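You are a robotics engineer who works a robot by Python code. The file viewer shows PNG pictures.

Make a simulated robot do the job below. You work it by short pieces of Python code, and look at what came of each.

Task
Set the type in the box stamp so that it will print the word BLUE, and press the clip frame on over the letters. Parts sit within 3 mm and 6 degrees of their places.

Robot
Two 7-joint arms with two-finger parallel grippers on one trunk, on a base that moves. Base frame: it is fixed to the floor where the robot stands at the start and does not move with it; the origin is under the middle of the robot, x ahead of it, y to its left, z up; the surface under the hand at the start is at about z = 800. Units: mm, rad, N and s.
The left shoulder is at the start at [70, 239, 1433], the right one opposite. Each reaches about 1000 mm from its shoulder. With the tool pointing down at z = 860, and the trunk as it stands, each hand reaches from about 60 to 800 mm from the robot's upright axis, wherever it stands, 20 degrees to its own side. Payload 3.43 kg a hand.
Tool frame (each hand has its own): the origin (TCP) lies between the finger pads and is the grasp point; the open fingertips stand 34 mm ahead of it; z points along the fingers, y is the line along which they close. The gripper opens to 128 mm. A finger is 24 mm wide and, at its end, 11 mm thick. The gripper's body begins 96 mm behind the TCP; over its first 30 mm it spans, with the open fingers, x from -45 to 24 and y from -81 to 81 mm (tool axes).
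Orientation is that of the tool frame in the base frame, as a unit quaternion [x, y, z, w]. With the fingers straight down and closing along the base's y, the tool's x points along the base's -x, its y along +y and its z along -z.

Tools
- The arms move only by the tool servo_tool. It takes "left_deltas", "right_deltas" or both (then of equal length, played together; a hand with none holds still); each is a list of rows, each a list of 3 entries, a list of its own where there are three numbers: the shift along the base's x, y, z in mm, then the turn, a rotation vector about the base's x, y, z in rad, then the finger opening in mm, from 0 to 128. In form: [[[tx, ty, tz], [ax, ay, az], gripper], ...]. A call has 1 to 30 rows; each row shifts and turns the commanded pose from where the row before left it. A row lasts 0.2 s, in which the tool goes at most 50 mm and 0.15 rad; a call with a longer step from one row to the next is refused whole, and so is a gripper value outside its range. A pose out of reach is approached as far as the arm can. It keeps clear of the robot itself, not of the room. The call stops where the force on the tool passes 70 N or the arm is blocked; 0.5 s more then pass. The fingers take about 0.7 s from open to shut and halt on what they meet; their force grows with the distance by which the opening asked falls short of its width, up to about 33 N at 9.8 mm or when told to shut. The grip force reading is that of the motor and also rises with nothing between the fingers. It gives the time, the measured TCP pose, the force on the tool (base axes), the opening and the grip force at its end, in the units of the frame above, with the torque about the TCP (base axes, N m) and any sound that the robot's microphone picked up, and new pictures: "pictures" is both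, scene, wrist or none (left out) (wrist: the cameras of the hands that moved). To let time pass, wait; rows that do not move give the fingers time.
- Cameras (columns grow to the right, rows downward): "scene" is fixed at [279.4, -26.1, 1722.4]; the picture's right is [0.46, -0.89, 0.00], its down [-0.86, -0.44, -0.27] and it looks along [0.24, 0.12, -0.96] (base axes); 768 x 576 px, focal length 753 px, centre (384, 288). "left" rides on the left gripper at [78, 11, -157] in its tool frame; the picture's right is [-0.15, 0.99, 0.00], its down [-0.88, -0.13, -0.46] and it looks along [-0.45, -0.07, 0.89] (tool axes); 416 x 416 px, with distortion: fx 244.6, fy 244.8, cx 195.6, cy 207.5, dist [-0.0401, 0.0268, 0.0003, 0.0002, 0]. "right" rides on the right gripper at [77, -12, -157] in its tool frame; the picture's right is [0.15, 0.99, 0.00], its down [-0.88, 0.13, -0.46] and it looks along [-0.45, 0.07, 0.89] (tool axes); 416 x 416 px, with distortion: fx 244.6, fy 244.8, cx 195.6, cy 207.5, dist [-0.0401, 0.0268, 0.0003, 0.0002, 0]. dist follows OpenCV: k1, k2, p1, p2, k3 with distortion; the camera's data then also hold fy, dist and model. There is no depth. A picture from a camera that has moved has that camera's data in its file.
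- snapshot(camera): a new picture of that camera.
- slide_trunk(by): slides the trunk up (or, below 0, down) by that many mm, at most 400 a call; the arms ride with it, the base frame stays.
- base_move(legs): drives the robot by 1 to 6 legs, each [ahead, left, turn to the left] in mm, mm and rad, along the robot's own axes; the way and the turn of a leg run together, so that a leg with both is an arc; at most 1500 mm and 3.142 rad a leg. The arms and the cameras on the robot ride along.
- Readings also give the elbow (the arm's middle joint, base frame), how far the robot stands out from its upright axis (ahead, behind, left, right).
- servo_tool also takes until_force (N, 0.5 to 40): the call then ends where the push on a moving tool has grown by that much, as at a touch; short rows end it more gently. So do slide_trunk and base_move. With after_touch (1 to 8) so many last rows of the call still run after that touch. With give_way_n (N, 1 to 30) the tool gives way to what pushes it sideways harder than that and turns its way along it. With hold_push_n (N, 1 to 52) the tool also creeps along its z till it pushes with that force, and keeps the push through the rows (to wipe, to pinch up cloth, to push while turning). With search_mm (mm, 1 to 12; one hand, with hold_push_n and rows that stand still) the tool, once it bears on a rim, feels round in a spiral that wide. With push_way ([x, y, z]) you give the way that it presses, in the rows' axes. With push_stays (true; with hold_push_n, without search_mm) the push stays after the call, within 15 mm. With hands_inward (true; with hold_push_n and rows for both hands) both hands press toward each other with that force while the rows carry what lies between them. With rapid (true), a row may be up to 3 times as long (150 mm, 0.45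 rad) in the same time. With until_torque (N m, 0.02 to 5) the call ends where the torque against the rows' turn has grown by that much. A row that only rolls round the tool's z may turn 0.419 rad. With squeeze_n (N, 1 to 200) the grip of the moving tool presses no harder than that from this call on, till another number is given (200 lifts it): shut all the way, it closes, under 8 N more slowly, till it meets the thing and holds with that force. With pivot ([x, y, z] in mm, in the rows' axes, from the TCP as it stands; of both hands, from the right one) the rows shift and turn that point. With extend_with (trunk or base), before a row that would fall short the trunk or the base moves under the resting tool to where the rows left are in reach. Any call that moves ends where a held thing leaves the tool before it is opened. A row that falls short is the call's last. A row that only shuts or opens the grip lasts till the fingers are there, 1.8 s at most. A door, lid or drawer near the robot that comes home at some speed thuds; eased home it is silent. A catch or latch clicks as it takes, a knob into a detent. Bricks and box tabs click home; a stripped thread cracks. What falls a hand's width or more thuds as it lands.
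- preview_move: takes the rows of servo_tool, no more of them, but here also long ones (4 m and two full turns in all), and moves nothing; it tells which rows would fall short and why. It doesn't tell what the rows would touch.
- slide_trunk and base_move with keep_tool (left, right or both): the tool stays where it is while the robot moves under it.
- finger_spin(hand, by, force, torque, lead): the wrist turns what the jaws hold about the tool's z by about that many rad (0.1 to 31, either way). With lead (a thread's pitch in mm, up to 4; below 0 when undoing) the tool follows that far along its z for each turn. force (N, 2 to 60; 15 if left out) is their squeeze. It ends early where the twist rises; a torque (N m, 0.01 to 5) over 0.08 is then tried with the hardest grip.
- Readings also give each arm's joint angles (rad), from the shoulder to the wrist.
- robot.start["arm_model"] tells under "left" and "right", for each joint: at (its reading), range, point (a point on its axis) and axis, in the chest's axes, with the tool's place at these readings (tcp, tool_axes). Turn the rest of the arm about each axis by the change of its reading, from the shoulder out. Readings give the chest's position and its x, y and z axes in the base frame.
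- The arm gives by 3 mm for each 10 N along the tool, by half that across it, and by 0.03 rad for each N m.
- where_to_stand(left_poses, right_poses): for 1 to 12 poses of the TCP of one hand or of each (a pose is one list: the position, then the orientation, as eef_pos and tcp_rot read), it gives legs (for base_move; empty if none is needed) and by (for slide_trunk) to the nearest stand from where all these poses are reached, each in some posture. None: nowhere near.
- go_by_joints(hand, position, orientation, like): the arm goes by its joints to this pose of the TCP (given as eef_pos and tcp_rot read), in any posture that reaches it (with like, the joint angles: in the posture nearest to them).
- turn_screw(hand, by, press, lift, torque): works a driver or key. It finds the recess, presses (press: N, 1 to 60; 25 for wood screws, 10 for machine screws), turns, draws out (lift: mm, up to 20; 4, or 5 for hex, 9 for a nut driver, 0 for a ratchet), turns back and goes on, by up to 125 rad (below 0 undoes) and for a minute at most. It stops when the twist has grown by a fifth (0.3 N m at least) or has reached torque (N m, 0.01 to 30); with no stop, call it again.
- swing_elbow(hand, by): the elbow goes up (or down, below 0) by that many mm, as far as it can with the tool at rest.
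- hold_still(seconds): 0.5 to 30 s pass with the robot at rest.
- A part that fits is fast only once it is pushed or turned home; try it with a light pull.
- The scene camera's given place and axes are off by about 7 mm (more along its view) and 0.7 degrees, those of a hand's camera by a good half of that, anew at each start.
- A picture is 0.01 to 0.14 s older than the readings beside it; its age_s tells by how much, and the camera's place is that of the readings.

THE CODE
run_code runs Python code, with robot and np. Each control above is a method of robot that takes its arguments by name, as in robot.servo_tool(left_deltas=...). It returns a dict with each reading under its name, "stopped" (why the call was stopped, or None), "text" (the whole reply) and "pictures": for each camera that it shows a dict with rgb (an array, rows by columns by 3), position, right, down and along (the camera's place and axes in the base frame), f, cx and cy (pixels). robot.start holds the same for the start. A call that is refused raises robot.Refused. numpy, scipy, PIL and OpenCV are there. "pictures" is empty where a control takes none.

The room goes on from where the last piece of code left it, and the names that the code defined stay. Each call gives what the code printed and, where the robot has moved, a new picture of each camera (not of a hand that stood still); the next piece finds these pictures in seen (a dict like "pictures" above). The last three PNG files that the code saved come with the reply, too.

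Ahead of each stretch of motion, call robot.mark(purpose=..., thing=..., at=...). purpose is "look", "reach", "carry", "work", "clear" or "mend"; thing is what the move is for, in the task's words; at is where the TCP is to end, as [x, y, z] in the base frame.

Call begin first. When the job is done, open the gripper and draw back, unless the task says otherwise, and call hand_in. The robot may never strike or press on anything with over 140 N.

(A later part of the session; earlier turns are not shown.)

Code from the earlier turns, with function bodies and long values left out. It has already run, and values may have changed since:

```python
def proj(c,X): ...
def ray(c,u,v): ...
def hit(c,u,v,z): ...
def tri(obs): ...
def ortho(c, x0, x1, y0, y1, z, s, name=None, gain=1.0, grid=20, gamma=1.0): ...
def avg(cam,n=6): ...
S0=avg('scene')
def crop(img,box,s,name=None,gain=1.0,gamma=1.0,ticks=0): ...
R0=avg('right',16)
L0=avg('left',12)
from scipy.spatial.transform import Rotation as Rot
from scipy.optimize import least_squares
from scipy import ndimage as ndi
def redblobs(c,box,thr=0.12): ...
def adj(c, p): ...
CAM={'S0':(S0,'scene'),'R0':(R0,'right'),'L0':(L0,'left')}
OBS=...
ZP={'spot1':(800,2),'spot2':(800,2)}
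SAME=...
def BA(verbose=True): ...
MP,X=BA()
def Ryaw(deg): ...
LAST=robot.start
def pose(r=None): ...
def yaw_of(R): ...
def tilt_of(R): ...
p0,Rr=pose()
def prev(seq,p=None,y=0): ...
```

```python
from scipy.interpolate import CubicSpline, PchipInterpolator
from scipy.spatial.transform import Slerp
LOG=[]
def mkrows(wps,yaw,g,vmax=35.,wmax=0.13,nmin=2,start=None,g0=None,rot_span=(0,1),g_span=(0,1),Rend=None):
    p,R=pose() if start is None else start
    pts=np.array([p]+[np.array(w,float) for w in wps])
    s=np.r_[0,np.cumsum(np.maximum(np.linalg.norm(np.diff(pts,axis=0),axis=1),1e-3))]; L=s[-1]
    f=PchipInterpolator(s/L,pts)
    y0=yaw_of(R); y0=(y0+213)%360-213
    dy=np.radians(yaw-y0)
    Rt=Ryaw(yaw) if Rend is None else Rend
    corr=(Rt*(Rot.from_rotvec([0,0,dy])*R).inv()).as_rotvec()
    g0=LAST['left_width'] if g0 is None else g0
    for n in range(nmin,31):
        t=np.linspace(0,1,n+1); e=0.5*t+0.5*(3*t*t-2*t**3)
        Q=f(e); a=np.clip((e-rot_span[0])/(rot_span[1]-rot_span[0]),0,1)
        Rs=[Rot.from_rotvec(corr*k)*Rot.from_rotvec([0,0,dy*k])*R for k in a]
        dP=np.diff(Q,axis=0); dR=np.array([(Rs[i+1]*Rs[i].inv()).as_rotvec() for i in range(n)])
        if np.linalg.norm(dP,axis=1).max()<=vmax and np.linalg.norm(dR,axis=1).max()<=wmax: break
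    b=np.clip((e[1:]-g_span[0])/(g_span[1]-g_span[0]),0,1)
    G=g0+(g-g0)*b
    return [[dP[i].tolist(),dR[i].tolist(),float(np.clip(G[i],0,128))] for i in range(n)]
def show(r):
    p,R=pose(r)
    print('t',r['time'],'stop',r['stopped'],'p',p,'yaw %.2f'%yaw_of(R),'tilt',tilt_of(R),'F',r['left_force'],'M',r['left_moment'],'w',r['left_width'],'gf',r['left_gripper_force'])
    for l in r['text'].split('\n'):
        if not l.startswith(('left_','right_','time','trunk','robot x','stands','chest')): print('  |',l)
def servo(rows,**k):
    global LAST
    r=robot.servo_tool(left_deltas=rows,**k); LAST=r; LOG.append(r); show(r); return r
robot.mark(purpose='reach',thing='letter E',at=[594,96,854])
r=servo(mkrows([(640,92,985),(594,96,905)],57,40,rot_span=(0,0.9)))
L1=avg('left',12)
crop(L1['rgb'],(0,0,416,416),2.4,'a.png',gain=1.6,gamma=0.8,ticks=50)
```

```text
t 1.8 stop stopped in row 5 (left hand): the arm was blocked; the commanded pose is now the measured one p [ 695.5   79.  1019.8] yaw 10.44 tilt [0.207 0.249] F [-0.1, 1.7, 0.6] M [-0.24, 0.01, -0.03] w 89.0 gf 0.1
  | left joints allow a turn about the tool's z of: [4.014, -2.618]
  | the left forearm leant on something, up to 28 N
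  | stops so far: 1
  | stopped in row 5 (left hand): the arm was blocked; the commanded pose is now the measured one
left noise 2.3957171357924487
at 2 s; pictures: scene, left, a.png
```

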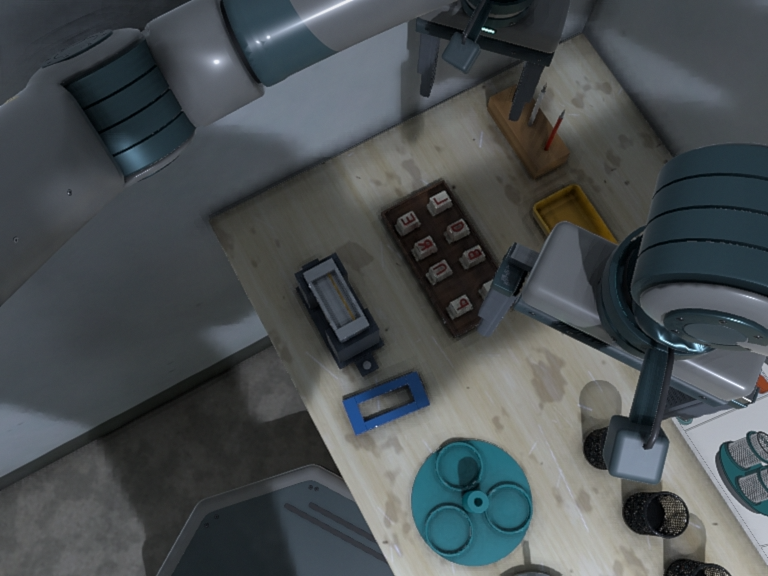

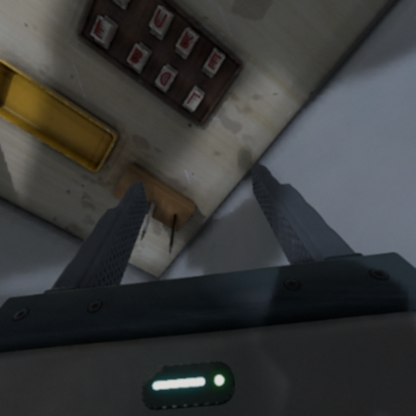

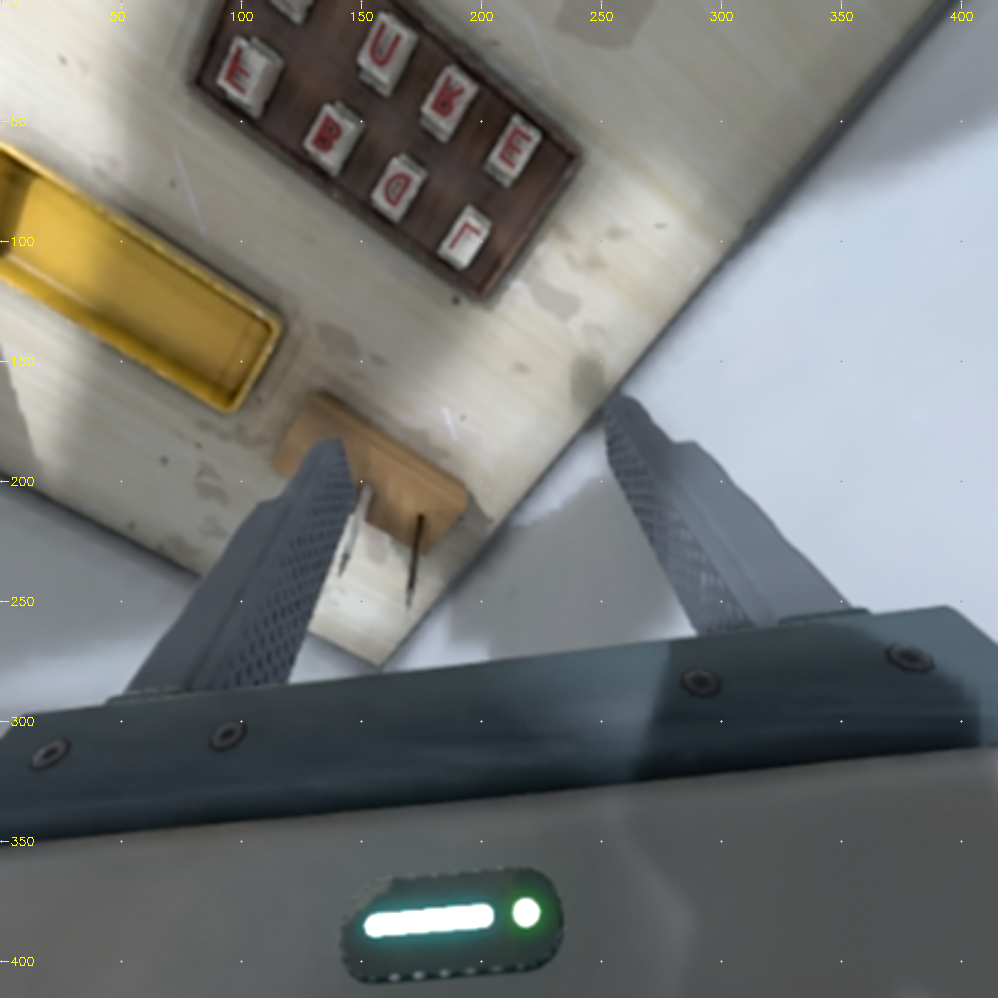

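```python
print(LAST['text'])
S0c=adj(S0,MP['scene']); L1c=adj(L1,MP['left']); R0c=adj(R0,MP['right'])
ev=np.array([np.cos(np.radians(-33.2)),np.sin(np.radians(-33.2)),0]); eu=np.array([ev[1],-ev[0],0])
def uv_(p): return np.array([p@eu,p@ev,p[2]])
for c,pts in [(S0c,[(211,217),(400,126),(585,37),(668,152),(394,575),(300,400)]),(L1c,[(158,277),(300,104),(390,0),(0,196)])]:
    for q in pts: h=hit(c,*q,800); print(q,h,uv_(h))
AM=robot.start['arm_model']
def fk(side,q,rd=None):
    rd=rd or LAST; m=AM[side]; T=np.eye(4); pts=[]
    for i in range(7):
        p=np.array(m['point'][i]); a=np.array(m['axis'][i]); a=a/np.linalg.norm(a)
        pts.append((T@np.r_[p,1])[:3])
        Ri=Rot.from_rotvec(a*(q[i]-m['at'][i])).as_matrix(); Ti=np.eye(4); Ti[:3,:3]=Ri; Ti[:3,3]=p-Ri@p; T=T@Ti
    pts.append((T@np.r_[m['tcp'],1])[:3]); Rt=T[:3,:3]@np.array(m['tool_axes']).T
    C=np.array(rd['chest axes']).T; c0=np.array(rd['chest position'])
    return np.array(pts)@C.T+c0, C@Rt
for rd in (robot.start,LAST):
    pts,Rt=fk('left',rd['left_joint angles'],rd); print(np.c_[pts,pts@eu])
S1=avg('scene',3)
crop(S1['rgb'],(0,0,768,576),1.5,'a.png',gain=1.6,gamma=0.7)
R1=avg('right',6); crop(R1['rgb'],(0,0,416,416),2.4,'b.png',gain=2.5,gamma=0.7)
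```

```text
time: 1.8
left_eef_pos: [695.5, 79.0, 1019.8]
left_tcp_rot: [-0.091, 0.996, 0.002, 0.002]
left_force: [-0.1, 1.7, 0.6]
left_moment: [-0.24, 0.01, -0.03]
left_width: 89.0
left_gripper_force: 0.1
left_joint angles: [0.96, 0.171, -0.888, 1.229, 0.792, -1.796, 0.93]
left_elbow: [430.3, 290.2, 1205.6]
right_eef_pos: [428.3, -111.7, 1195.7]
right_tcp_rot: [0.0, 1.0, 0.0, -0.002]
right_force: [0.6, -0.4, 0.4]
right_moment: [-0.03, 0.06, 0.01]
right_width: 127.9
right_gripper_force: 0.0
right_joint angles: [1.515, 0.579, -1.503, 2.314, 1.56, -1.632, 1.733]
right_elbow: [446.7, -447.7, 1415.9]
left joints allow a turn about the tool's z of: [4.014, -2.618]
the left forearm leant on something, up to 28 N
trunk travel left (down, up): [-913.0, 27.0]
robot x, y, heading: [-1.8, 1.1, -0.001]
stands out: [751.0, 299.0, 373.0, 517.0]
chest position: [5.6, -0.5, 1431.4]
chest axes: [[1.0, 0.0006, -0.0039], [-0.0006, 1.0, 0.0009], [0.0039, -0.0009, 1.0]]
stops so far: 1
stopped in row 5 (left hand): the arm was blocked; the commanded pose is now the measured one
(211, 217) [488.038 330.932 800.   ] [-544.144  227.167  800.   ]
(400, 126) [720.782 170.814 800.   ] [-537.605  509.594  800.   ]
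(585, 37) [966.07    1.943 800.   ] [-530.61   807.309  800.   ]
(668, 152) [ 854.494 -168.492  800.   ] [-326.902  807.27   800.   ]
(394, 575) [205.748 -84.695 800.   ] [-41.79  218.538 800.   ]
(300, 400) [332.381 110.508 800.   ] [-274.469  217.615  800.   ]
(158, 277) [977.823   8.72  800.   ] [-542.716  813.433  800.   ]
(300, 104) [641.985 225.755 800.   ] [-540.431  413.575  800.   ]
(390, 0) [523.298 307.622 800.   ] [-543.946  269.434  800.   ]
(0, 196) [ 803.31  -257.291  800.   ] [-224.571  813.064  800.   ]
[[  69.803  163.9   1433.007 -175.367]
 [  69.802  240.    1432.952 -239.044]
 [ 180.849  256.329 1370.406 -313.514]
 [ 452.426  268.1   1239.514 -472.068]
 [ 552.32   216.518 1235.213 -483.605]
 [ 725.792   71.547 1271.114 -457.285]
 [ 726.108   71.513 1216.112 -457.429]
 [ 726.999   71.301 1035.107 -457.741]]
[[  68.904  163.637 1431.9   -174.655]
 [  68.853  239.738 1431.869 -238.305]
 [ 172.595  261.741 1359.32  -313.523]
 [ 430.168  288.032 1204.433 -476.559]
 [ 526.67   230.238 1206.712 -481.04 ]
 [ 690.033   78.505 1258.552 -443.527]
 [ 690.448   78.649 1203.551 -443.875]
 [ 691.675   79.031 1022.548 -444.866]]
scene noise 0.5505701250437779
right noise 1.7529529750638542
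at 2 s; pictures: a.png, b.png
```

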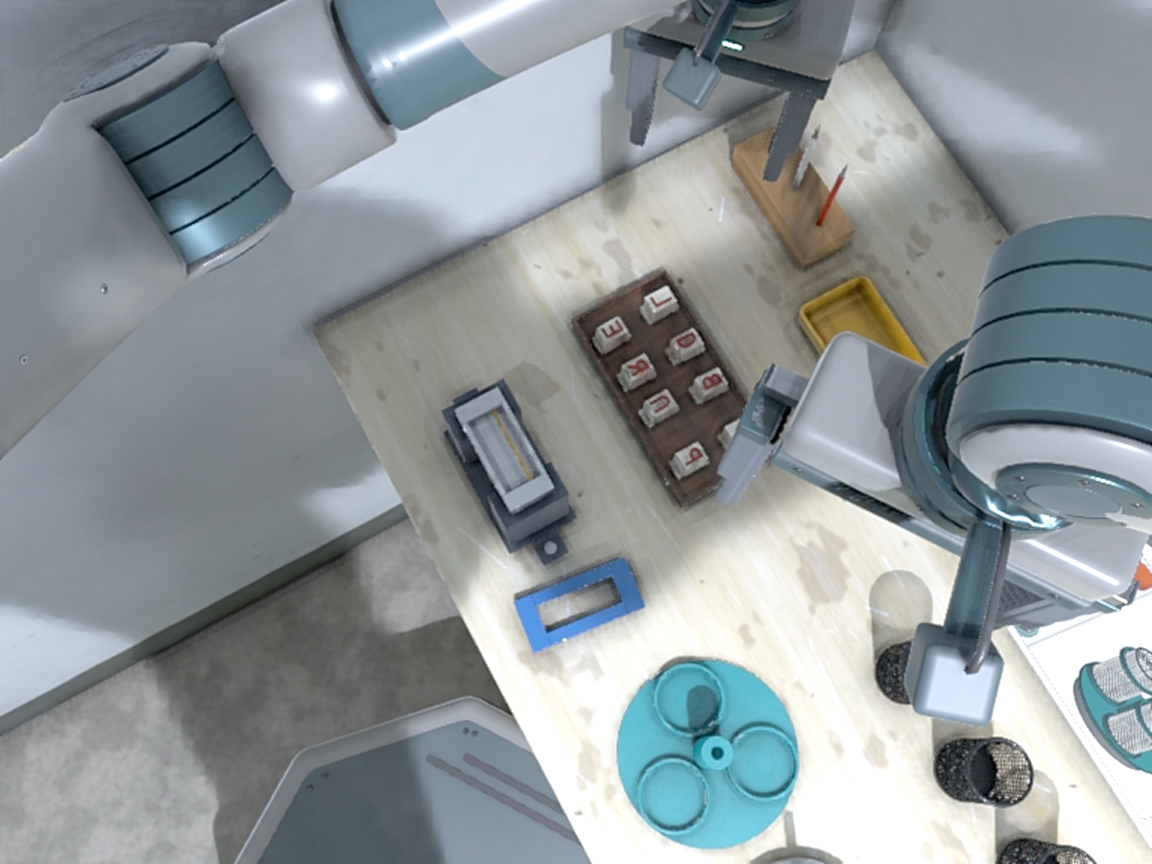

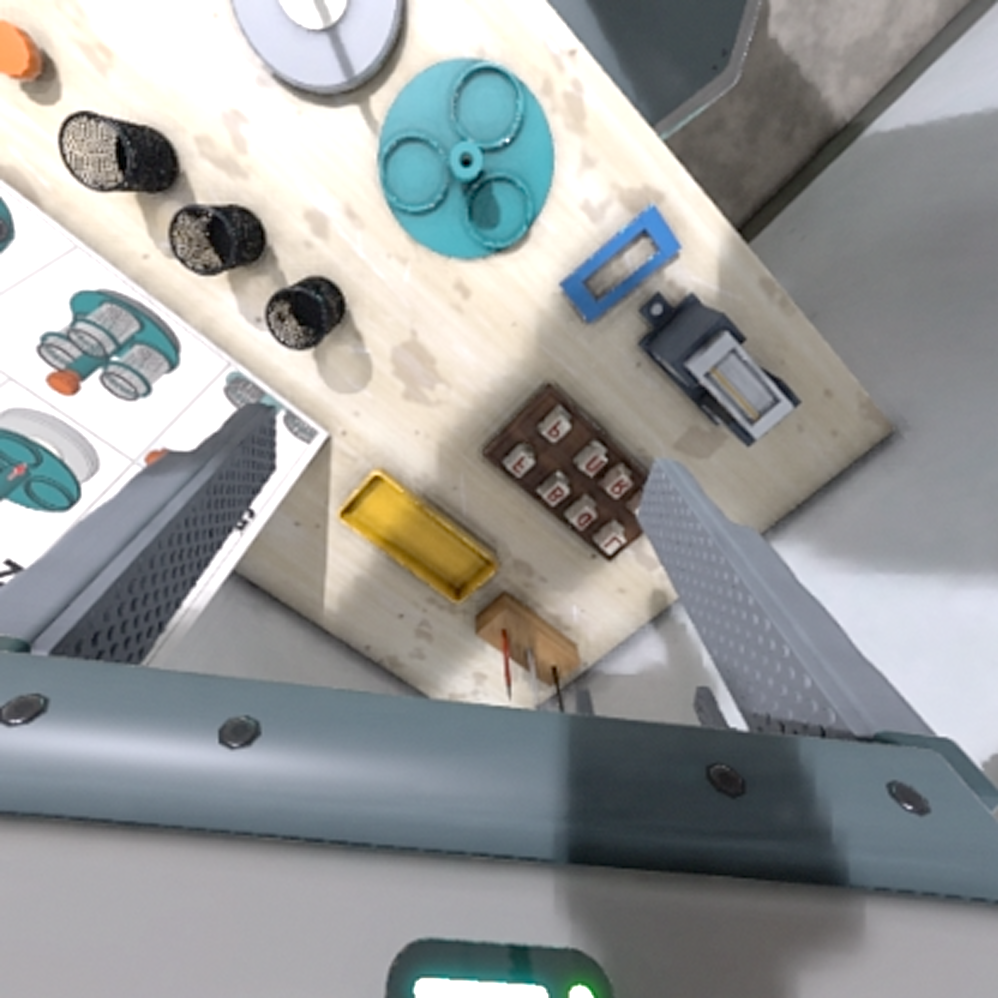

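```python
q0=np.array(LAST['left_joint angles'])
rng=np.array(AM['left']['range'])
def W(u,v,z): return eu*u+ev*v+np.array([0,0,z])
def ikpark(tcp,yaw,elb):
    def res(q):
        pts,Rt=fk('left',q)
        return np.r_[pts[7]-tcp,300*(Rot.from_matrix(Rt)*Ryaw(yaw).inv()).as_rotvec(),0.05*(pts[3]-elb)]
    s=least_squares(res,q0,bounds=(rng[:,0]+.08,rng[:,1]-.08)); return s.x
for tcp,elb in [(W(-370,620,1270),W(-420,290,1440)),(W(-380,630,1250),W(-420,290,1420))]:
    q1=ikpark(tcp,10,elb); print(tcp,q1)
    for t in np.linspace(0,1,6):
        pts,Rt=fk('left',q0+(q1-q0)*t); print(round(t,1),'elb',uv_(pts[3]).round(),'fore',uv_(pts[4]).round(),'wrist',uv_(pts[5]).round(),'tcp',uv_(pts[7]).round(),Rt[:,2].round(2))
pts,_=fk('right',LAST['right_joint angles']); print(np.array([uv_(p) for p in pts]).round())
r=robot.preview_move(left_deltas=[[[20,-100,240],[0,0,0],89]]); print({k:v for k,v in r.items() if k!='pictures'})
```

```text
[ 721.392  -29.886 1270.   ] [ 1.55   0.009 -1.265  0.96   1.376 -1.808  1.098]
0.0 elb [-477.  202. 1204.] fore [-481.  315. 1207.] wrist [-444.  534. 1259.] tcp [-445.  535. 1023.] [ 0.01  0.   -1.  ]
0.2 elb [-477.  231. 1246.] fore [-478.  344. 1252.] wrist [-430.  561. 1305.] tcp [-427.  562. 1069.] [-0.   -0.01 -1.  ]
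0.4 elb [-475.  256. 1291.] fore [-473.  368. 1299.] wrist [-416.  583. 1354.] tcp [-411.  584. 1118.] [-0.01 -0.02 -1.  ]
0.6 elb [-470.  275. 1337.] fore [-466.  387. 1349.] wrist [-401.  600. 1403.] tcp [-397.  600. 1167.] [-0.01 -0.02 -1.  ]
0.8 elb [-462.  290. 1385.] fore [-457.  402. 1400.] wrist [-386.  612. 1454.] tcp [-383.  612. 1218.] [-0.01 -0.01 -1.  ]
1.0 elb [-451.  300. 1433.] fore [-445.  411. 1452.] wrist [-370.  620. 1506.] tcp [-370.  620. 1270.] [-0.  0. -1.]
[ 735.236  -26.994 1250.   ] [ 1.502 -0.019 -1.199  0.889  1.277 -1.812  1.033]
0.0 elb [-477.  202. 1204.] fore [-481.  315. 1207.] wrist [-444.  534. 1259.] tcp [-445.  535. 1023.] [ 0.01  0.   -1.  ]
0.2 elb [-475.  231. 1243.] fore [-477.  344. 1247.] wrist [-432.  562. 1300.] tcp [-430.  562. 1064.] [-0.   -0.01 -1.  ]
0.4 elb [-470.  256. 1283.] fore [-471.  368. 1291.] wrist [-420.  585. 1343.] tcp [-417.  585. 1107.] [-0.01 -0.01 -1.  ]
0.6 elb [-463.  277. 1326.] fore [-463.  389. 1336.] wrist [-407.  604. 1389.] tcp [-404.  604. 1153.] [-0.01 -0.01 -1.  ]
0.8 elb [-453.  293. 1370.] fore [-453.  405. 1383.] wrist [-394.  619. 1437.] tcp [-392.  619. 1201.] [-0.01 -0.01 -1.  ]
1.0 elb [-441.  305. 1415.] fore [-441.  416. 1431.] wrist [-380.  630. 1486.] tcp [-380.  630. 1250.] [-0.  0. -1.]
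[[  99.  147. 1432.]
 [ 162.  189. 1432.]
 [ 162.  317. 1426.]
 [ 129.  617. 1413.]
 [  28.  568. 1419.]
 [-140.  414. 1433.]
 [-140.  414. 1378.]
 [-140.  414. 1197.]]
{'stopped': None, 'text': 'every row is in reach', 'every row is in reach': ''}
at 2 s; pictures: scene
```

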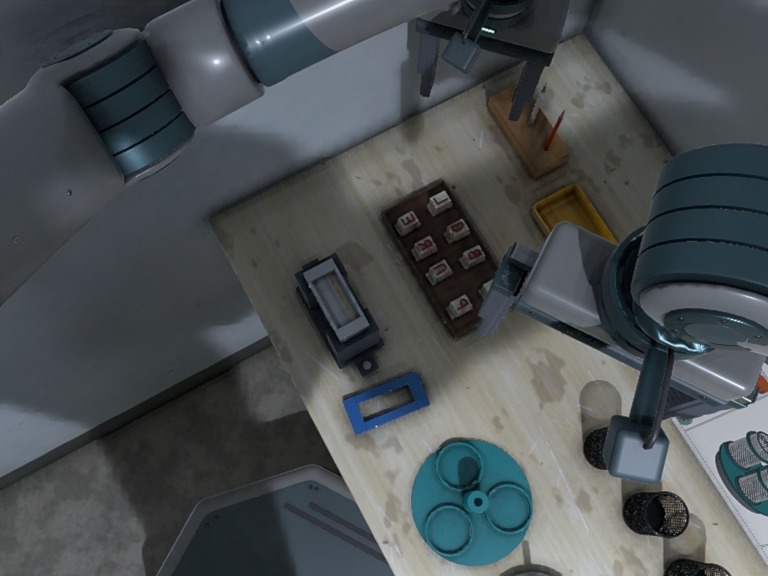

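```python
def ikpark(tcp,yaw,eu_):
    def res(q):
        pts,Rt=fk('left',q)
        return np.r_[pts[7]-tcp,300*(Rot.from_matrix(Rt)*Ryaw(yaw).inv()).as_rotvec(),0.5*(pts[3]@eu-eu_)]
    s=least_squares(res,q0,bounds=(rng[:,0]+.08,rng[:,1]-.08)); return s.x
for tcp,e in [(W(-360,650,1270),-395),(W(-370,645,1280),-405)]:
    q1=ikpark(tcp,10,e); print(tcp,q1)
    for t in [0,.1,.2,.4,.6,.8,1]:
        pts,Rt=fk('left',q0+(q1-q0)*t); print(round(t,1),'elb',uv_(pts[3]).round(),'fore',uv_(pts[4]).round(),'wrist',uv_(pts[5]).round(),'tcp',uv_(pts[7]).round(),Rt[:,2].round(2))
def prevR(seq):
    p=np.array(LAST['right_eef_pos']); y=yaw_of(Rot.from_quat(LAST['right_tcp_rot'])); rows=[]
    for q,yy in seq:
        rows.append([list(map(float,np.array(q)-p)),[0,0,float(np.radians(yy-y))],40]); p=np.array(q,float); y=yy
    r=robot.preview_move(right_deltas=rows); print(r['text'])
print(robot.where_to_stand(right_poses=[list(p)+list(Ryaw(y).as_quat()) for p,y in [((594,96,854),57),((630,71,854),57),((553,30,854),-123),((590,0,854),57),((460,137,925),57),((377,15,836),-41)]])['text'])
prevR([((553,30,950),0),((553,30,854),-123),((553,30,900),-33),((553,30,854),57),((590,0,854),57),((377,15,930),-41),((377,15,836),-41)])
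```

```text
[ 741.02   -54.681 1270.   ] [ 1.488 -0.143 -0.991  0.741  1.059 -1.891  0.949]
0 elb [-477.  202. 1204.] fore [-481.  315. 1207.] wrist [-444.  534. 1259.] tcp [-445.  535. 1023.] [ 0.01  0.   -1.  ]
0.1 elb [-472.  220. 1223.] fore [-477.  332. 1227.] wrist [-439.  552. 1281.] tcp [-439.  553. 1045.] [ 0. -0. -1.]
0.2 elb [-467.  237. 1242.] fore [-472.  349. 1248.] wrist [-433.  568. 1304.] tcp [-432.  569. 1068.] [-0.   -0.01 -1.  ]
0.4 elb [-454.  267. 1283.] fore [-459.  379. 1292.] wrist [-420.  596. 1352.] tcp [-417.  597. 1116.] [-0.   -0.01 -1.  ]
0.6 elb [-437.  292. 1326.] fore [-443.  404. 1338.] wrist [-403.  620. 1402.] tcp [-400.  620. 1166.] [-0.01 -0.01 -1.  ]
0.8 elb [-418.  312. 1371.] fore [-424.  423. 1386.] wrist [-383.  638. 1454.] tcp [-381.  638. 1218.] [-0.   -0.01 -1.  ]
1 elb [-395.  326. 1415.] fore [-402.  437. 1434.] wrist [-360.  650. 1506.] tcp [-360.  650. 1270.] [ 0.  0. -1.]
[ 742.311  -43.575 1280.   ] [ 1.503 -0.117 -1.007  0.76   1.091 -1.901  0.951]
0 elb [-477.  202. 1204.] fore [-481.  315. 1207.] wrist [-444.  534. 1259.] tcp [-445.  535. 1023.] [ 0.01  0.   -1.  ]
0.1 elb [-473.  220. 1223.] fore [-478.  332. 1227.] wrist [-440.  551. 1282.] tcp [-440.  552. 1046.] [ 0. -0. -1.]
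0.2 elb [-469.  236. 1243.] fore [-474.  348. 1249.] wrist [-435.  567. 1305.] tcp [-434.  567. 1069.] [-0. -0. -1.]
0.4 elb [-458.  266. 1286.] fore [-463.  378. 1295.] wrist [-423.  595. 1355.] tcp [-421.  595. 1119.] [-0.01 -0.01 -1.  ]
0.6 elb [-444.  290. 1330.] fore [-449.  401. 1343.] wrist [-408.  617. 1408.] tcp [-406.  617. 1172.] [-0.01 -0.01 -1.  ]
0.8 elb [-426.  309. 1375.] fore [-433.  420. 1392.] wrist [-391.  634. 1461.] tcp [-389.  633. 1225.] [-0.01 -0.   -1.  ]
1 elb [-405.  322. 1421.] fore [-412.  433. 1442.] wrist [-370.  645. 1516.] tcp [-370.  645. 1280.] [ 0.  0. -1.]
legs: [[0.0, 0.0, 0.262]]
by: -100.0
every row is in reach
at 2 s; pictures: scene
```

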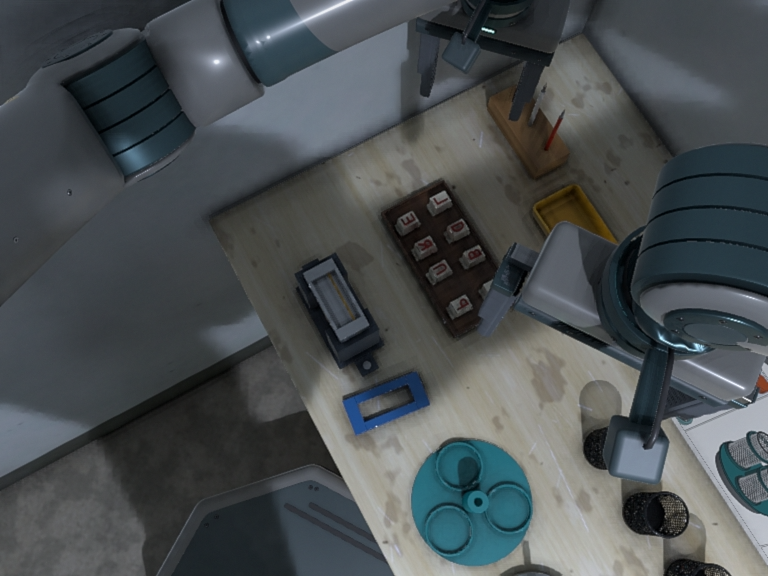

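```python
prevR([((520,60,900),57),((594,96,854),57)])
prevR([((560,0,900),57),((630,71,854),57)])
rngR=np.array(AM['right']['range']); qr0=np.array(LAST['right_joint angles'])
def ikR(tcp,yaw,qs):
    def res(q):
        pts,Rt=fk('right',q)
        return np.r_[pts[7]-tcp,300*(Rot.from_matrix(Rt)*Ryaw(yaw).inv()).as_rotvec(),0.5*(q-qs)]
    s=least_squares(res,np.clip(qs,rngR[:,0]+.06,rngR[:,1]-.06),bounds=(rngR[:,0]+.05,rngR[:,1]-.05)); return s.x,np.linalg.norm(s.fun[:6])
for p,y in [((594,96,854),57),((630,71,854),57),((460,137,925),57),((553,30,854),57),((377,15,836),-41)]:
    q,e=ikR(np.array(p),y,qr0); print(p,q,round(e,2),uv_(fk('right',q)[0][3]).round())
```

```text
every row is in reach
every row is in reach
(594, 96, 854) [ 1.114 -0.087 -1.836  0.958  1.298 -1.144  0.172] 0.01 [-102.  466. 1237.]
(630, 71, 854) [ 1.113 -0.083 -1.798  0.839  1.331 -1.14   0.033] 0.01 [-101.  468. 1238.]
(460, 137, 925) [ 1.207 -0.059 -1.888  1.506  1.212 -1.272  0.683] 0.0 [-101.  488. 1271.]
(553, 30, 854) [ 1.144  0.109 -1.896  1.301  1.223 -1.126  0.349] 0.0 [ -37.  521. 1245.]
(377, 15, 836) [ 0.849  0.252 -1.753  1.779  0.801 -1.411  2.375] 0.0 [  54.  493. 1148.]
at 2 s; pictures: scene
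```

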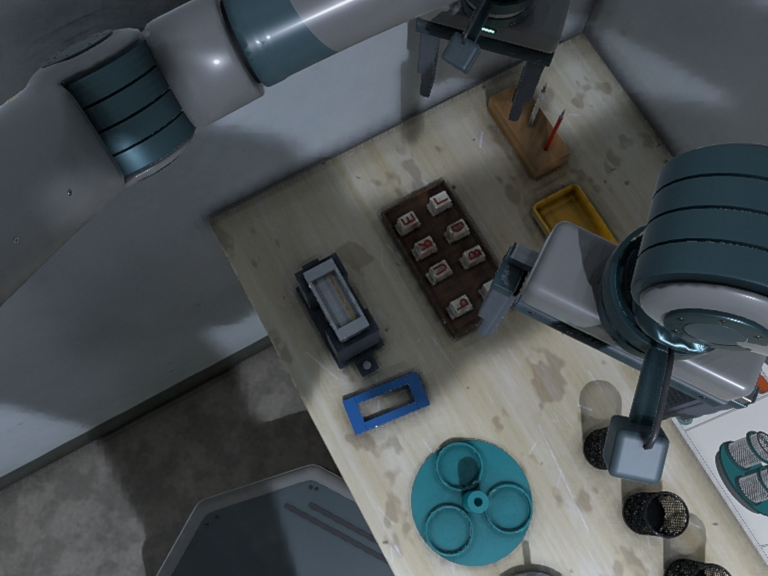

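```python
tcp=W(-360,650,1275); q1=ikpark(tcp,10,-398); print(q1)
robot.mark(purpose='mend',thing='left arm, away from the wall and the work',at=tcp.round().tolist())
r=robot.go_by_joints(hand='left',position=tcp.tolist(),orientation=Ryaw(10).as_quat().tolist(),like=q1.tolist()); LAST=r
print(r['text']); print(uv_(np.array(r['left_elbow'])))
```

```text
[ 1.515 -0.133 -1.051  0.736  1.129 -1.871  0.961]
time: 4.8
left_eef_pos: [742.2, -55.2, 1275.8]
left_tcp_rot: [-0.085, 0.996, 0.001, 0.001]
left_force: [0.2, 0.1, -0.5]
left_moment: [-0.03, -0.04, 0.02]
left_width: 89.0
left_gripper_force: 0.1
left_joint angles: [1.482, -0.117, -1.011, 0.812, 1.087, -1.904, 0.988]
left_elbow: [490.5, 162.1, 1416.7]
right_eef_pos: [428.5, -113.2, 1196.3]
right_tcp_rot: [0.001, 1.0, 0.0, -0.002]
right_force: [-0.6, 0.0, -0.9]
right_moment: [0.0, 0.01, -0.03]
right_width: 127.9
right_gripper_force: 0.1
right_joint angles: [1.504, 0.583, -1.51, 2.32, 1.546, -1.628, 1.735]
right_elbow: [447.7, -447.4, 1415.5]
the left forearm leant on something, up to 12 N
trunk travel left (down, up): [-913.0, 27.0]
robot x, y, heading: [-1.9, 0.9, -0.001]
stands out: [797.0, 299.0, 305.0, 518.0]
chest position: [6.6, -1.6, 1438.5]
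chest axes: [[1.0, 0.0, -0.0047], [0.0, 1.0, 0.0009], [0.0047, -0.0009, 1.0]]
stops so far: 1
[-404.219  321.673 1416.7  ]
at 5 s; pictures: scene, left
```

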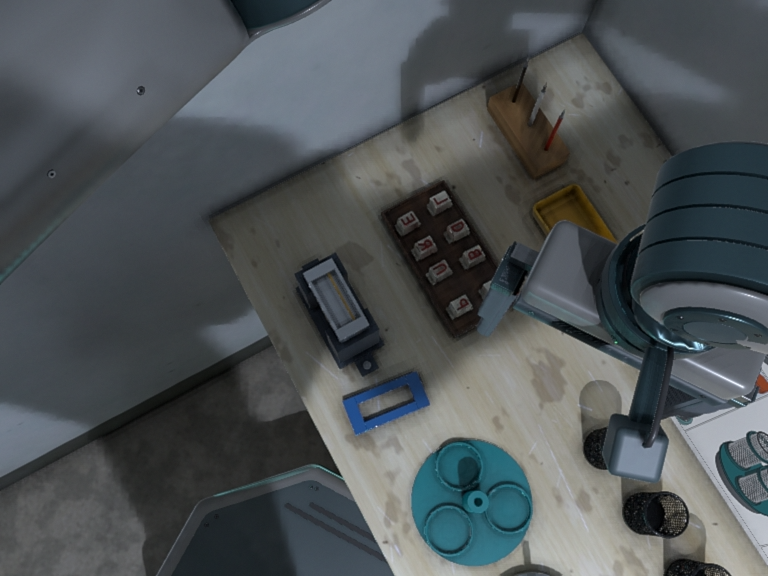

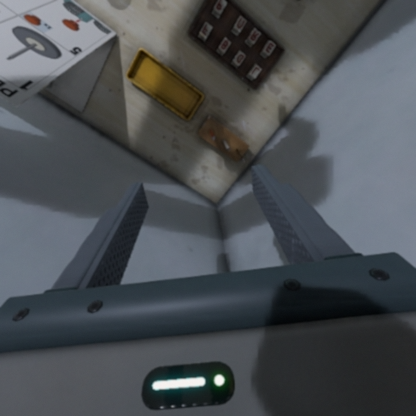

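```python
L2=avg('left',6); L2c=adj(L2,MP['left'])
Xc,e=tri([(L2c,117,36),(R0c,137,180)]); print(uv_(Xc),e)
# placard's left edge: planes through each camera
def plane(c,a,b): n=np.cross(ray(c,*a),ray(c,*b)); return n/np.linalg.norm(n)
n1=plane(L2c,(117,36),(0,110)); n2=plane(R0c,(137,180),(60,277)); d=np.cross(n1,n2); d/=np.linalg.norm(d); print(uv_(d))
print(uv_(hit(S0c,673,420,800)))
```

```text
left noise 2.5093676545775536
[-122.815  608.203  790.731] [array([ 0.2, -0. ]), array([-0.2,  0. ])]
[0.039 0.496 0.867]
[-28.75  604.797 800.   ]
at 5 s; pictures: none, as the robot has not moved
```

```python
def pose(r=None):
    r=r or LAST; return np.array(r['right_eef_pos'],float),Rot.from_quat(r['right_tcp_rot'])
_mk=mkrows
def mkrows(wps,yaw,g,vmax=35.,wmax=0.13,nmin=2,start=None,g0=None,rot_span=(0,1),g_span=(0,1),Rend=None,yawc=100):
    p,R=pose() if start is None else start
    pts=np.array([p]+[np.array(w,float) for w in wps])
    s=np.r_[0,np.cumsum(np.maximum(np.linalg.norm(np.diff(pts,axis=0),axis=1),1e-3))]; L=s[-1]
    f=PchipInterpolator(s/L,pts)
    y0=(yaw_of(R)-yawc+180)%360-180+yawc
    dy=np.radians(yaw-y0)
    Rt=Ryaw(yaw) if Rend is None else Rend
    corr=(Rt*(Rot.from_rotvec([0,0,dy])*R).inv()).as_rotvec()
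    g0=LAST['right_width'] if g0 is None else g0
    for n in range(nmin,31):
        t=np.linspace(0,1,n+1); e=0.6*t+0.4*(3*t*t-2*t**3)
        Q=f(e); a=np.clip((e-rot_span[0])/(rot_span[1]-rot_span[0]),0,1)
        Rs=[Rot.from_rotvec(corr*k)*Rot.from_rotvec([0,0,dy*k])*R for k in a]
        dP=np.diff(Q,axis=0); dR=np.array([(Rs[i+1]*Rs[i].inv()).as_rotvec() for i in range(n)])
        if np.linalg.norm(dP,axis=1).max()<=vmax and np.linalg.norm(dR,axis=1).max()<=wmax: break
    b=np.clip((e[1:]-g_span[0])/(g_span[1]-g_span[0]),0,1)
    G=g0+(g-g0)*b
    return [[dP[i].tolist(),dR[i].tolist(),float(np.clip(G[i],0,128))] for i in range(n)]
def show(r):
    p,R=pose(r)
    print('t',r['time'],'stop',r['stopped'],'p',p,'uvz',uv_(p).round(2),'yaw %.2f'%yaw_of(R),'tilt',tilt_of(R),'F',r['right_force'],'M',r['right_moment'],'w',r['right_width'],'gf',r['right_gripper_force'])
    print('  elbows R',uv_(np.array(r['right_elbow'])).round(),'L',uv_(np.array(r['left_elbow'])).round(),'q',r['right_joint angles'],'chest',r['chest position'])
    for l in r['text'].split('\n'):
        if not l.startswith(('left_','right_','time','trunk','robot x','stands','chest','stops so')): print('  |',l)
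def servo(rows,**k):
    global LAST
    r=robot.servo_tool(right_deltas=rows,**k); LAST=r; LOG.append(r); show(r); return r
rows=mkrows([(460,-60,1060),(520,25,965)],57,38)
print(len(rows),robot.preview_move(right_deltas=rows)['text'])
robot.mark(purpose='reach',thing='letter E',at=[594,96,854])
r=servo(rows)
R2=avg('right',12); R2['pose']=pose()
crop(R2['rgb'],(0,0,416,416),2.4,'a.png',gain=2.2,gamma=0.8,ticks=50)
```

```text
10 every row is in reach
t 7.6 stop None p [519.6  24.1 964.9] uvz [-304.68  421.59  964.9 ] yaw 56.97 tilt [-0.055  0.101] F [0.7, 0.0, 0.0] M [0.03, 0.0, 0.01] w 38.2 gf 0.1
  elbows R [  -8.  560. 1292.] L [-403.  326. 1414.] q [1.253, 0.211, -1.782, 1.674, 1.218, -1.335, 0.543] chest [7.8, -0.9, 1431.8]
  | right joints allow a turn about the tool's z of: [2.967, -3.491]
right noise 2.0801619620516076
at 8 s; pictures: scene, right, a.png
```

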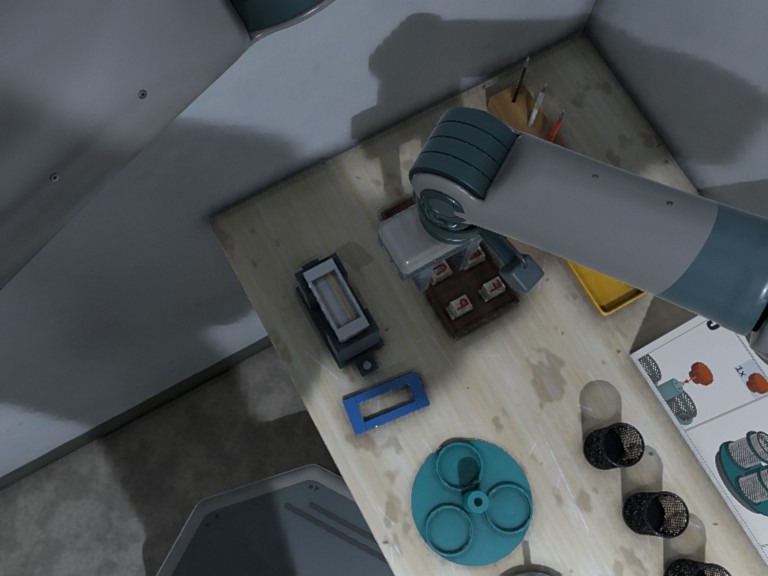

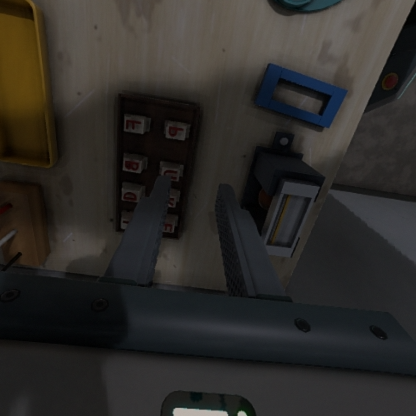

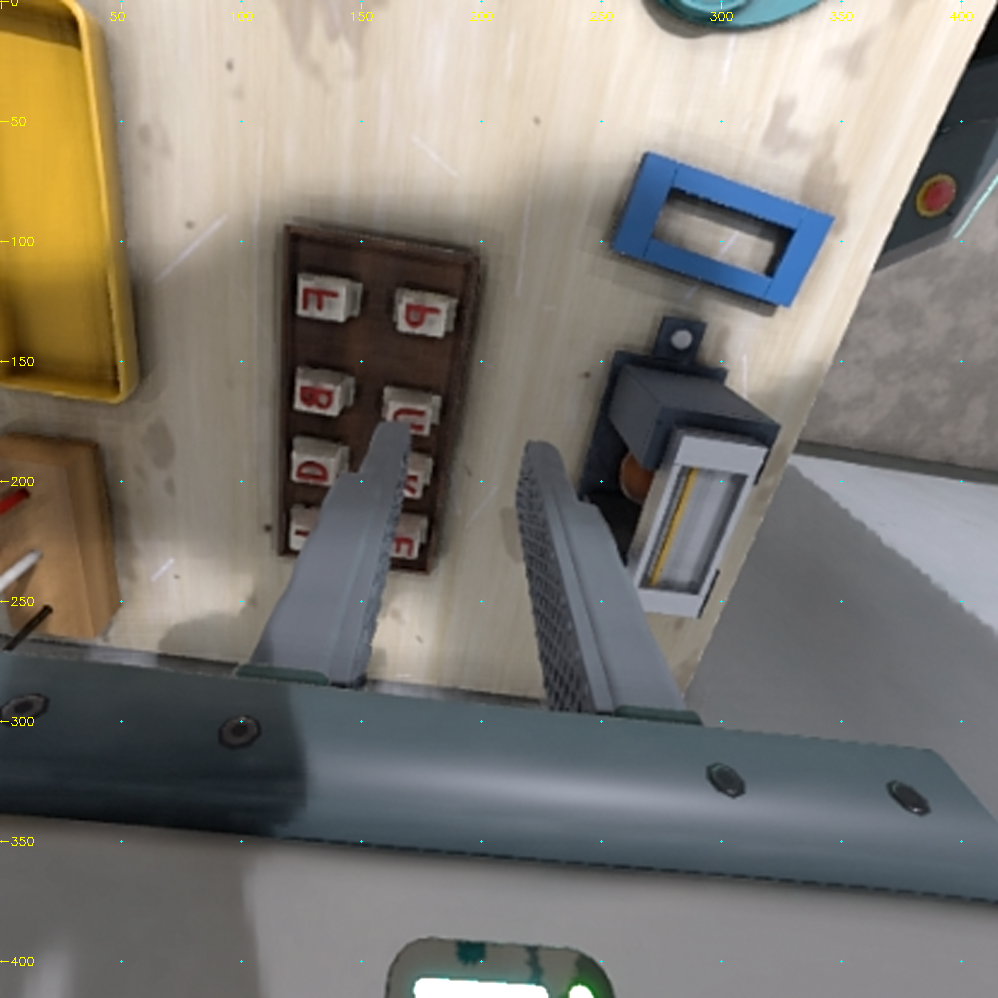

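```python
crop(R2['rgb'],(240,120,335,265),7,'a.png',gain=2.4,gamma=0.8,ticks=10)
crop(R2['rgb'],(105,85,205,245),6.5,'b.png',gain=2.4,gamma=0.8,ticks=10)
crop(R2['rgb'],(250,55,355,135),9,'c.png',gain=2.2,gamma=0.8,ticks=10)
print({k:v for k,v in R2.items() if k not in('rgb','pose')})
```

```text
{'position': array([ 485.8,  -46.2, 1122.1]), 'right': array([-0.91 ,  0.415,  0.003]), 'down': array([0.37 , 0.808, 0.459]), 'along': array([ 0.188,  0.419, -0.888]), 'f': 244.6, 'cx': 195.6, 'cy': 207.5, 'fy': 244.8, 'dist': array([-0.04 ,  0.027,  0.   ,  0.   ,  0.   ]), 'model': 'radial', 'age_s': 0.046}
at 8 s; pictures: a.png, b.png, c.png
```

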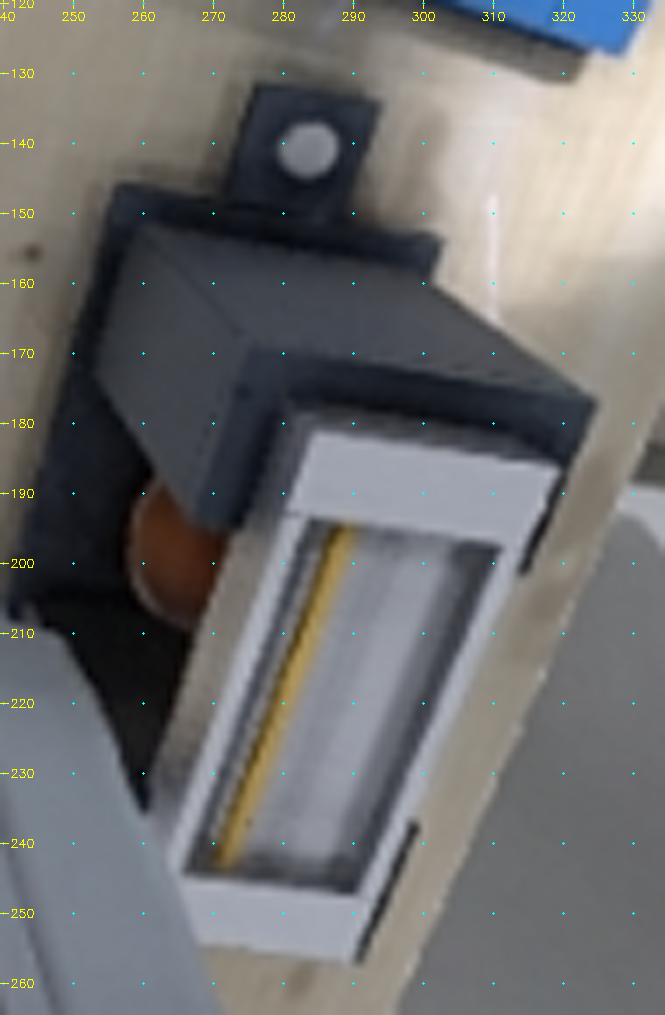

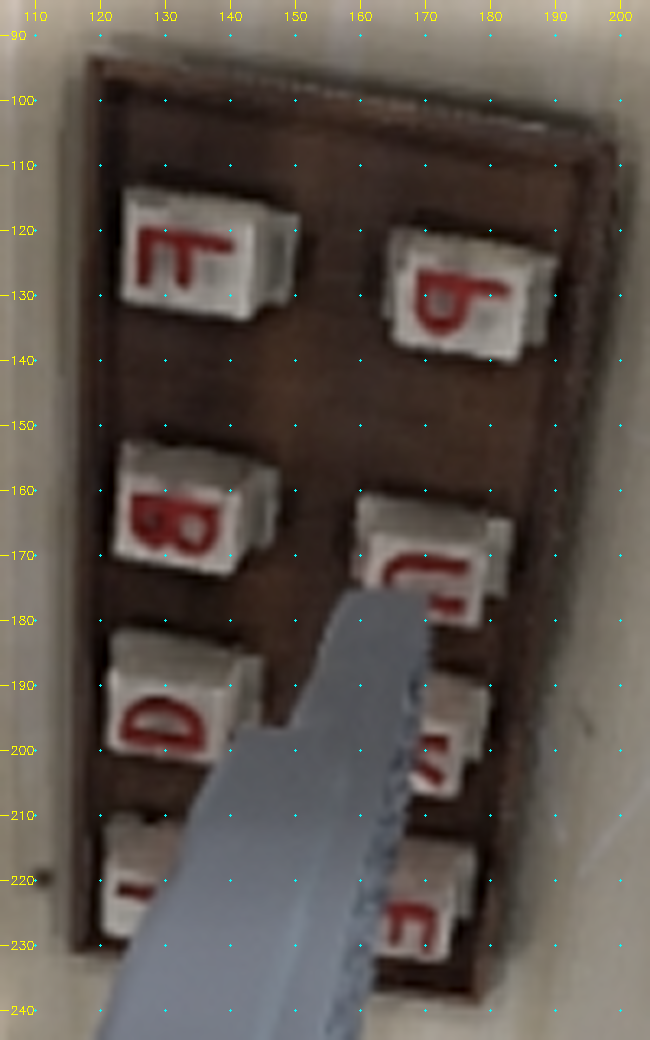

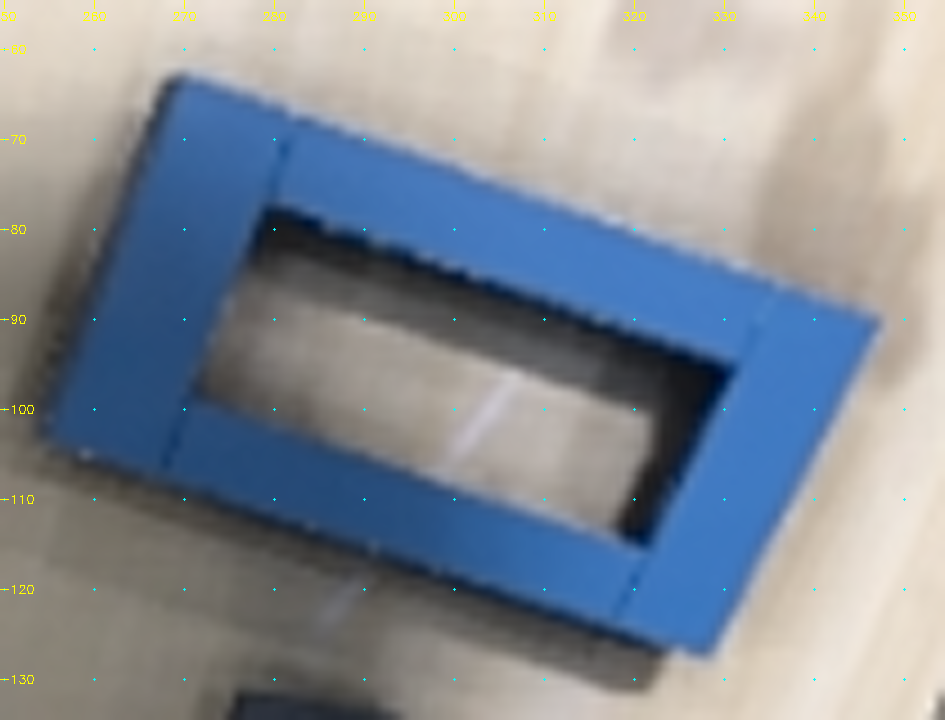

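```python
CAM['R2']=(R2,'right')
for n,uv in {'sRF':(283.8,180.9),'sRN':(319.5,186.2),'sLN':(290.2,256.9),'hRF':(283.6,193.5),'hRN':(311.2,197.5),'hLN':(290.6,247.4),'hLF':(265.4,244.5),'bolt':(283.5,140.9),'spot1':(243.9,155.6),'spot2':(111.3,219.6),'D':(129.6,196.0),'B':(131.3,165.1),'fFR':(269.3,62.5),'fNR':(347.6,89.8),'fNL':(328.6,127.8),'fFL':(254.3,103.7)}.items(): OBS[n]['R2']=uv
OBS['sRF'].pop('R0')
ZP={'spot1':(800,4),'spot2':(800,4)}
MP,X=BA()
for n in X: print(n,uv_(X[n]).round(1))
```

```text
cost 28.072235628563117 164
scene [ -3.1   0.2 -12.5] [-0.34  0.39 -0.23]
left [ 0.   0.3 -0.4] [-0.05 -0.13  0.15]
right [ 1.8 -2.9  0.4] [ 0.24  0.41 -0.1 ]
sLN [454.2 168.5 889.7] {'S0': [-0.0, 0.3], 'R0': [-0.2, 0.4], 'R2': [0.1, 0.2]}
sLF [487.2 147.6 889.7] {'S0': [0.2, 0.0], 'R0': [0.3, -0.0]}
sRF [436.3  70.5 889.7] {'S0': [0.1, 0.2], 'R2': [-0.1, 0.2]}
sRN [403.5  90.6 889.7] {'S0': [-0.5, -0.9], 'R0': [-0.4, -0.3], 'R2': [0.2, -0.6]}
hLN [450.1 154.7 889.7] {'S0': [0.1, -0.0], 'R0': [-0.0, 0.2], 'R2': [0.2, 0.0]}
hLF [475.9 138.  889.7] {'S0': [-0.3, 0.1], 'R0': [-0.4, 0.5], 'R2': [0.1, -0.1]}
hRF [440.3  83.8 889.7] {'S0': [-0.2, 0.3], 'R0': [-0.1, 0.0], 'R2': [-0.2, 0.1]}
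hRN [414.6 100.6 889.7] {'S0': [0.1, -0.1], 'R0': [-0.1, -0.5], 'R2': [-0.1, 0.2]}
bolt [405.3  59.3 807. ] {'S0': [-0.0, 0.0], 'R0': [-0.0, 0.0], 'R2': [0.0, 0.0]}
spot1 [457.4  59.1 799.6] {'S0': [0.1, 0.1], 'R0': [0.1, 0.0], 'R2': [0.0, 0.1]}
spot2 [672.1  69.  799.6] {'S0': [0.1, -0.1], 'R0': [0.3, 0.0], 'L0': [-0.2, 0.2], 'R2': [0.3, -0.0]}
fNL [351.4  64.9 811.1] {'S0': [-0.2, 0.5], 'R0': [0.1, -0.2], 'R2': [-0.6, 0.1]}
fFL [426.4   1.2 811. ] {'S0': [0.2, 0.0], 'R0': [0.6, 0.1], 'R2': [-0.0, -0.1]}
fFR [397.4 -32.1 811. ] {'S0': [0.2, -0.1], 'R0': [0.0, 0.5], 'R2': [0.5, -0.0]}
fNR [322.3  30.9 811. ] {'S0': [-0.0, -0.3], 'R0': [0.3, -0.1], 'R2': [-0.0, -0.3]}
Lc [628.2  72.9 832.1] {'S0': [-0.1, 0.3], 'L0': [0.1, 0.4], 'R0': [0.0, -0.4]}
D [612.7  37.3 832. ] {'S0': [0.3, -0.2], 'L0': [0.1, -0.6], 'R0': [-0.1, 0.1], 'R2': [-0.3, 0.2]}
B [588.9   2.4 832.1] {'S0': [-0.1, -0.1], 'L0': [-0.1, 0.0], 'R0': [0.1, -0.1], 'R2': [-0.1, -0.0]}
Rl [575.5  60.8 832.1] {'S0': [-0.0, 0.1], 'L0': [0.0, 0.2], 'R0': [0.1, -0.2]}
U [551.4  32.4 832.1] {'S0': [0.0, -0.1], 'R0': [-0.0, -0.2]}
E [592.   97.9 832.1] {'S0': [0.0, -0.1], 'L0': [-0.1, -0.1]}
sLN [-389.7  287.8  889.7]
sLF [-390.3  326.9  889.7]
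sRF [-297.9  326.5  889.7]
sRN [-296.7  288.1  889.7]
hLN [-375.9  291.9  889.7]
hLF [-376.1  322.7  889.7]
hRF [-311.2  322.5  889.7]
hRN [-311.2  291.8  889.7]
bolt [-271.5  306.7  807. ]
spot1 [-299.9  350.4  799.6]
spot2 [-425.8  524.6  799.6]
fNL [-246.7  258.5  811.1]
fFL [-234.5  356.1  811. ]
fFR [-190.7  350.1  811. ]
fNR [-202.3  252.8  811. ]
Lc [-405.   485.8  832.1]
D [-366.7  492.3  832. ]
B [-324.5  491.5  832.1]
Rl [-366.   448.3  832.1]
U [-329.   443.7  832.1]
E [-406.1  441.8  832.1]
at 8 s; pictures: none, as the robot has not moved
```

```python
r=servo(mkrows([(575,80,915),(592,98,888)],57,38))
R3=avg('right',12); R3['pose']=pose()
crop(R3['rgb'],(110,60,290,260),5,'a.png',gain=2.4,gamma=0.8,ticks=10)
```

```text
t 10.1 stop None p [593.  104.  886.4] uvz [-411.73  439.25  886.4 ] yaw 56.97 tilt [-0.055  0.101] F [-0.4, -0.2, -0.7] M [0.01, 0.01, 0.02] w 38.2 gf 0.0
  elbows R [ -97.  476. 1248.] L [-403.  326. 1414.] q [1.136, -0.058, -1.763, 1.075, 1.244, -1.229, 0.236] chest [7.2, 0.8, 1432.1]
  | right joints allow a turn about the tool's z of: [3.142, -3.142]
right noise 3.203504259051969
at 10 s; pictures: scene, right, a.png
```

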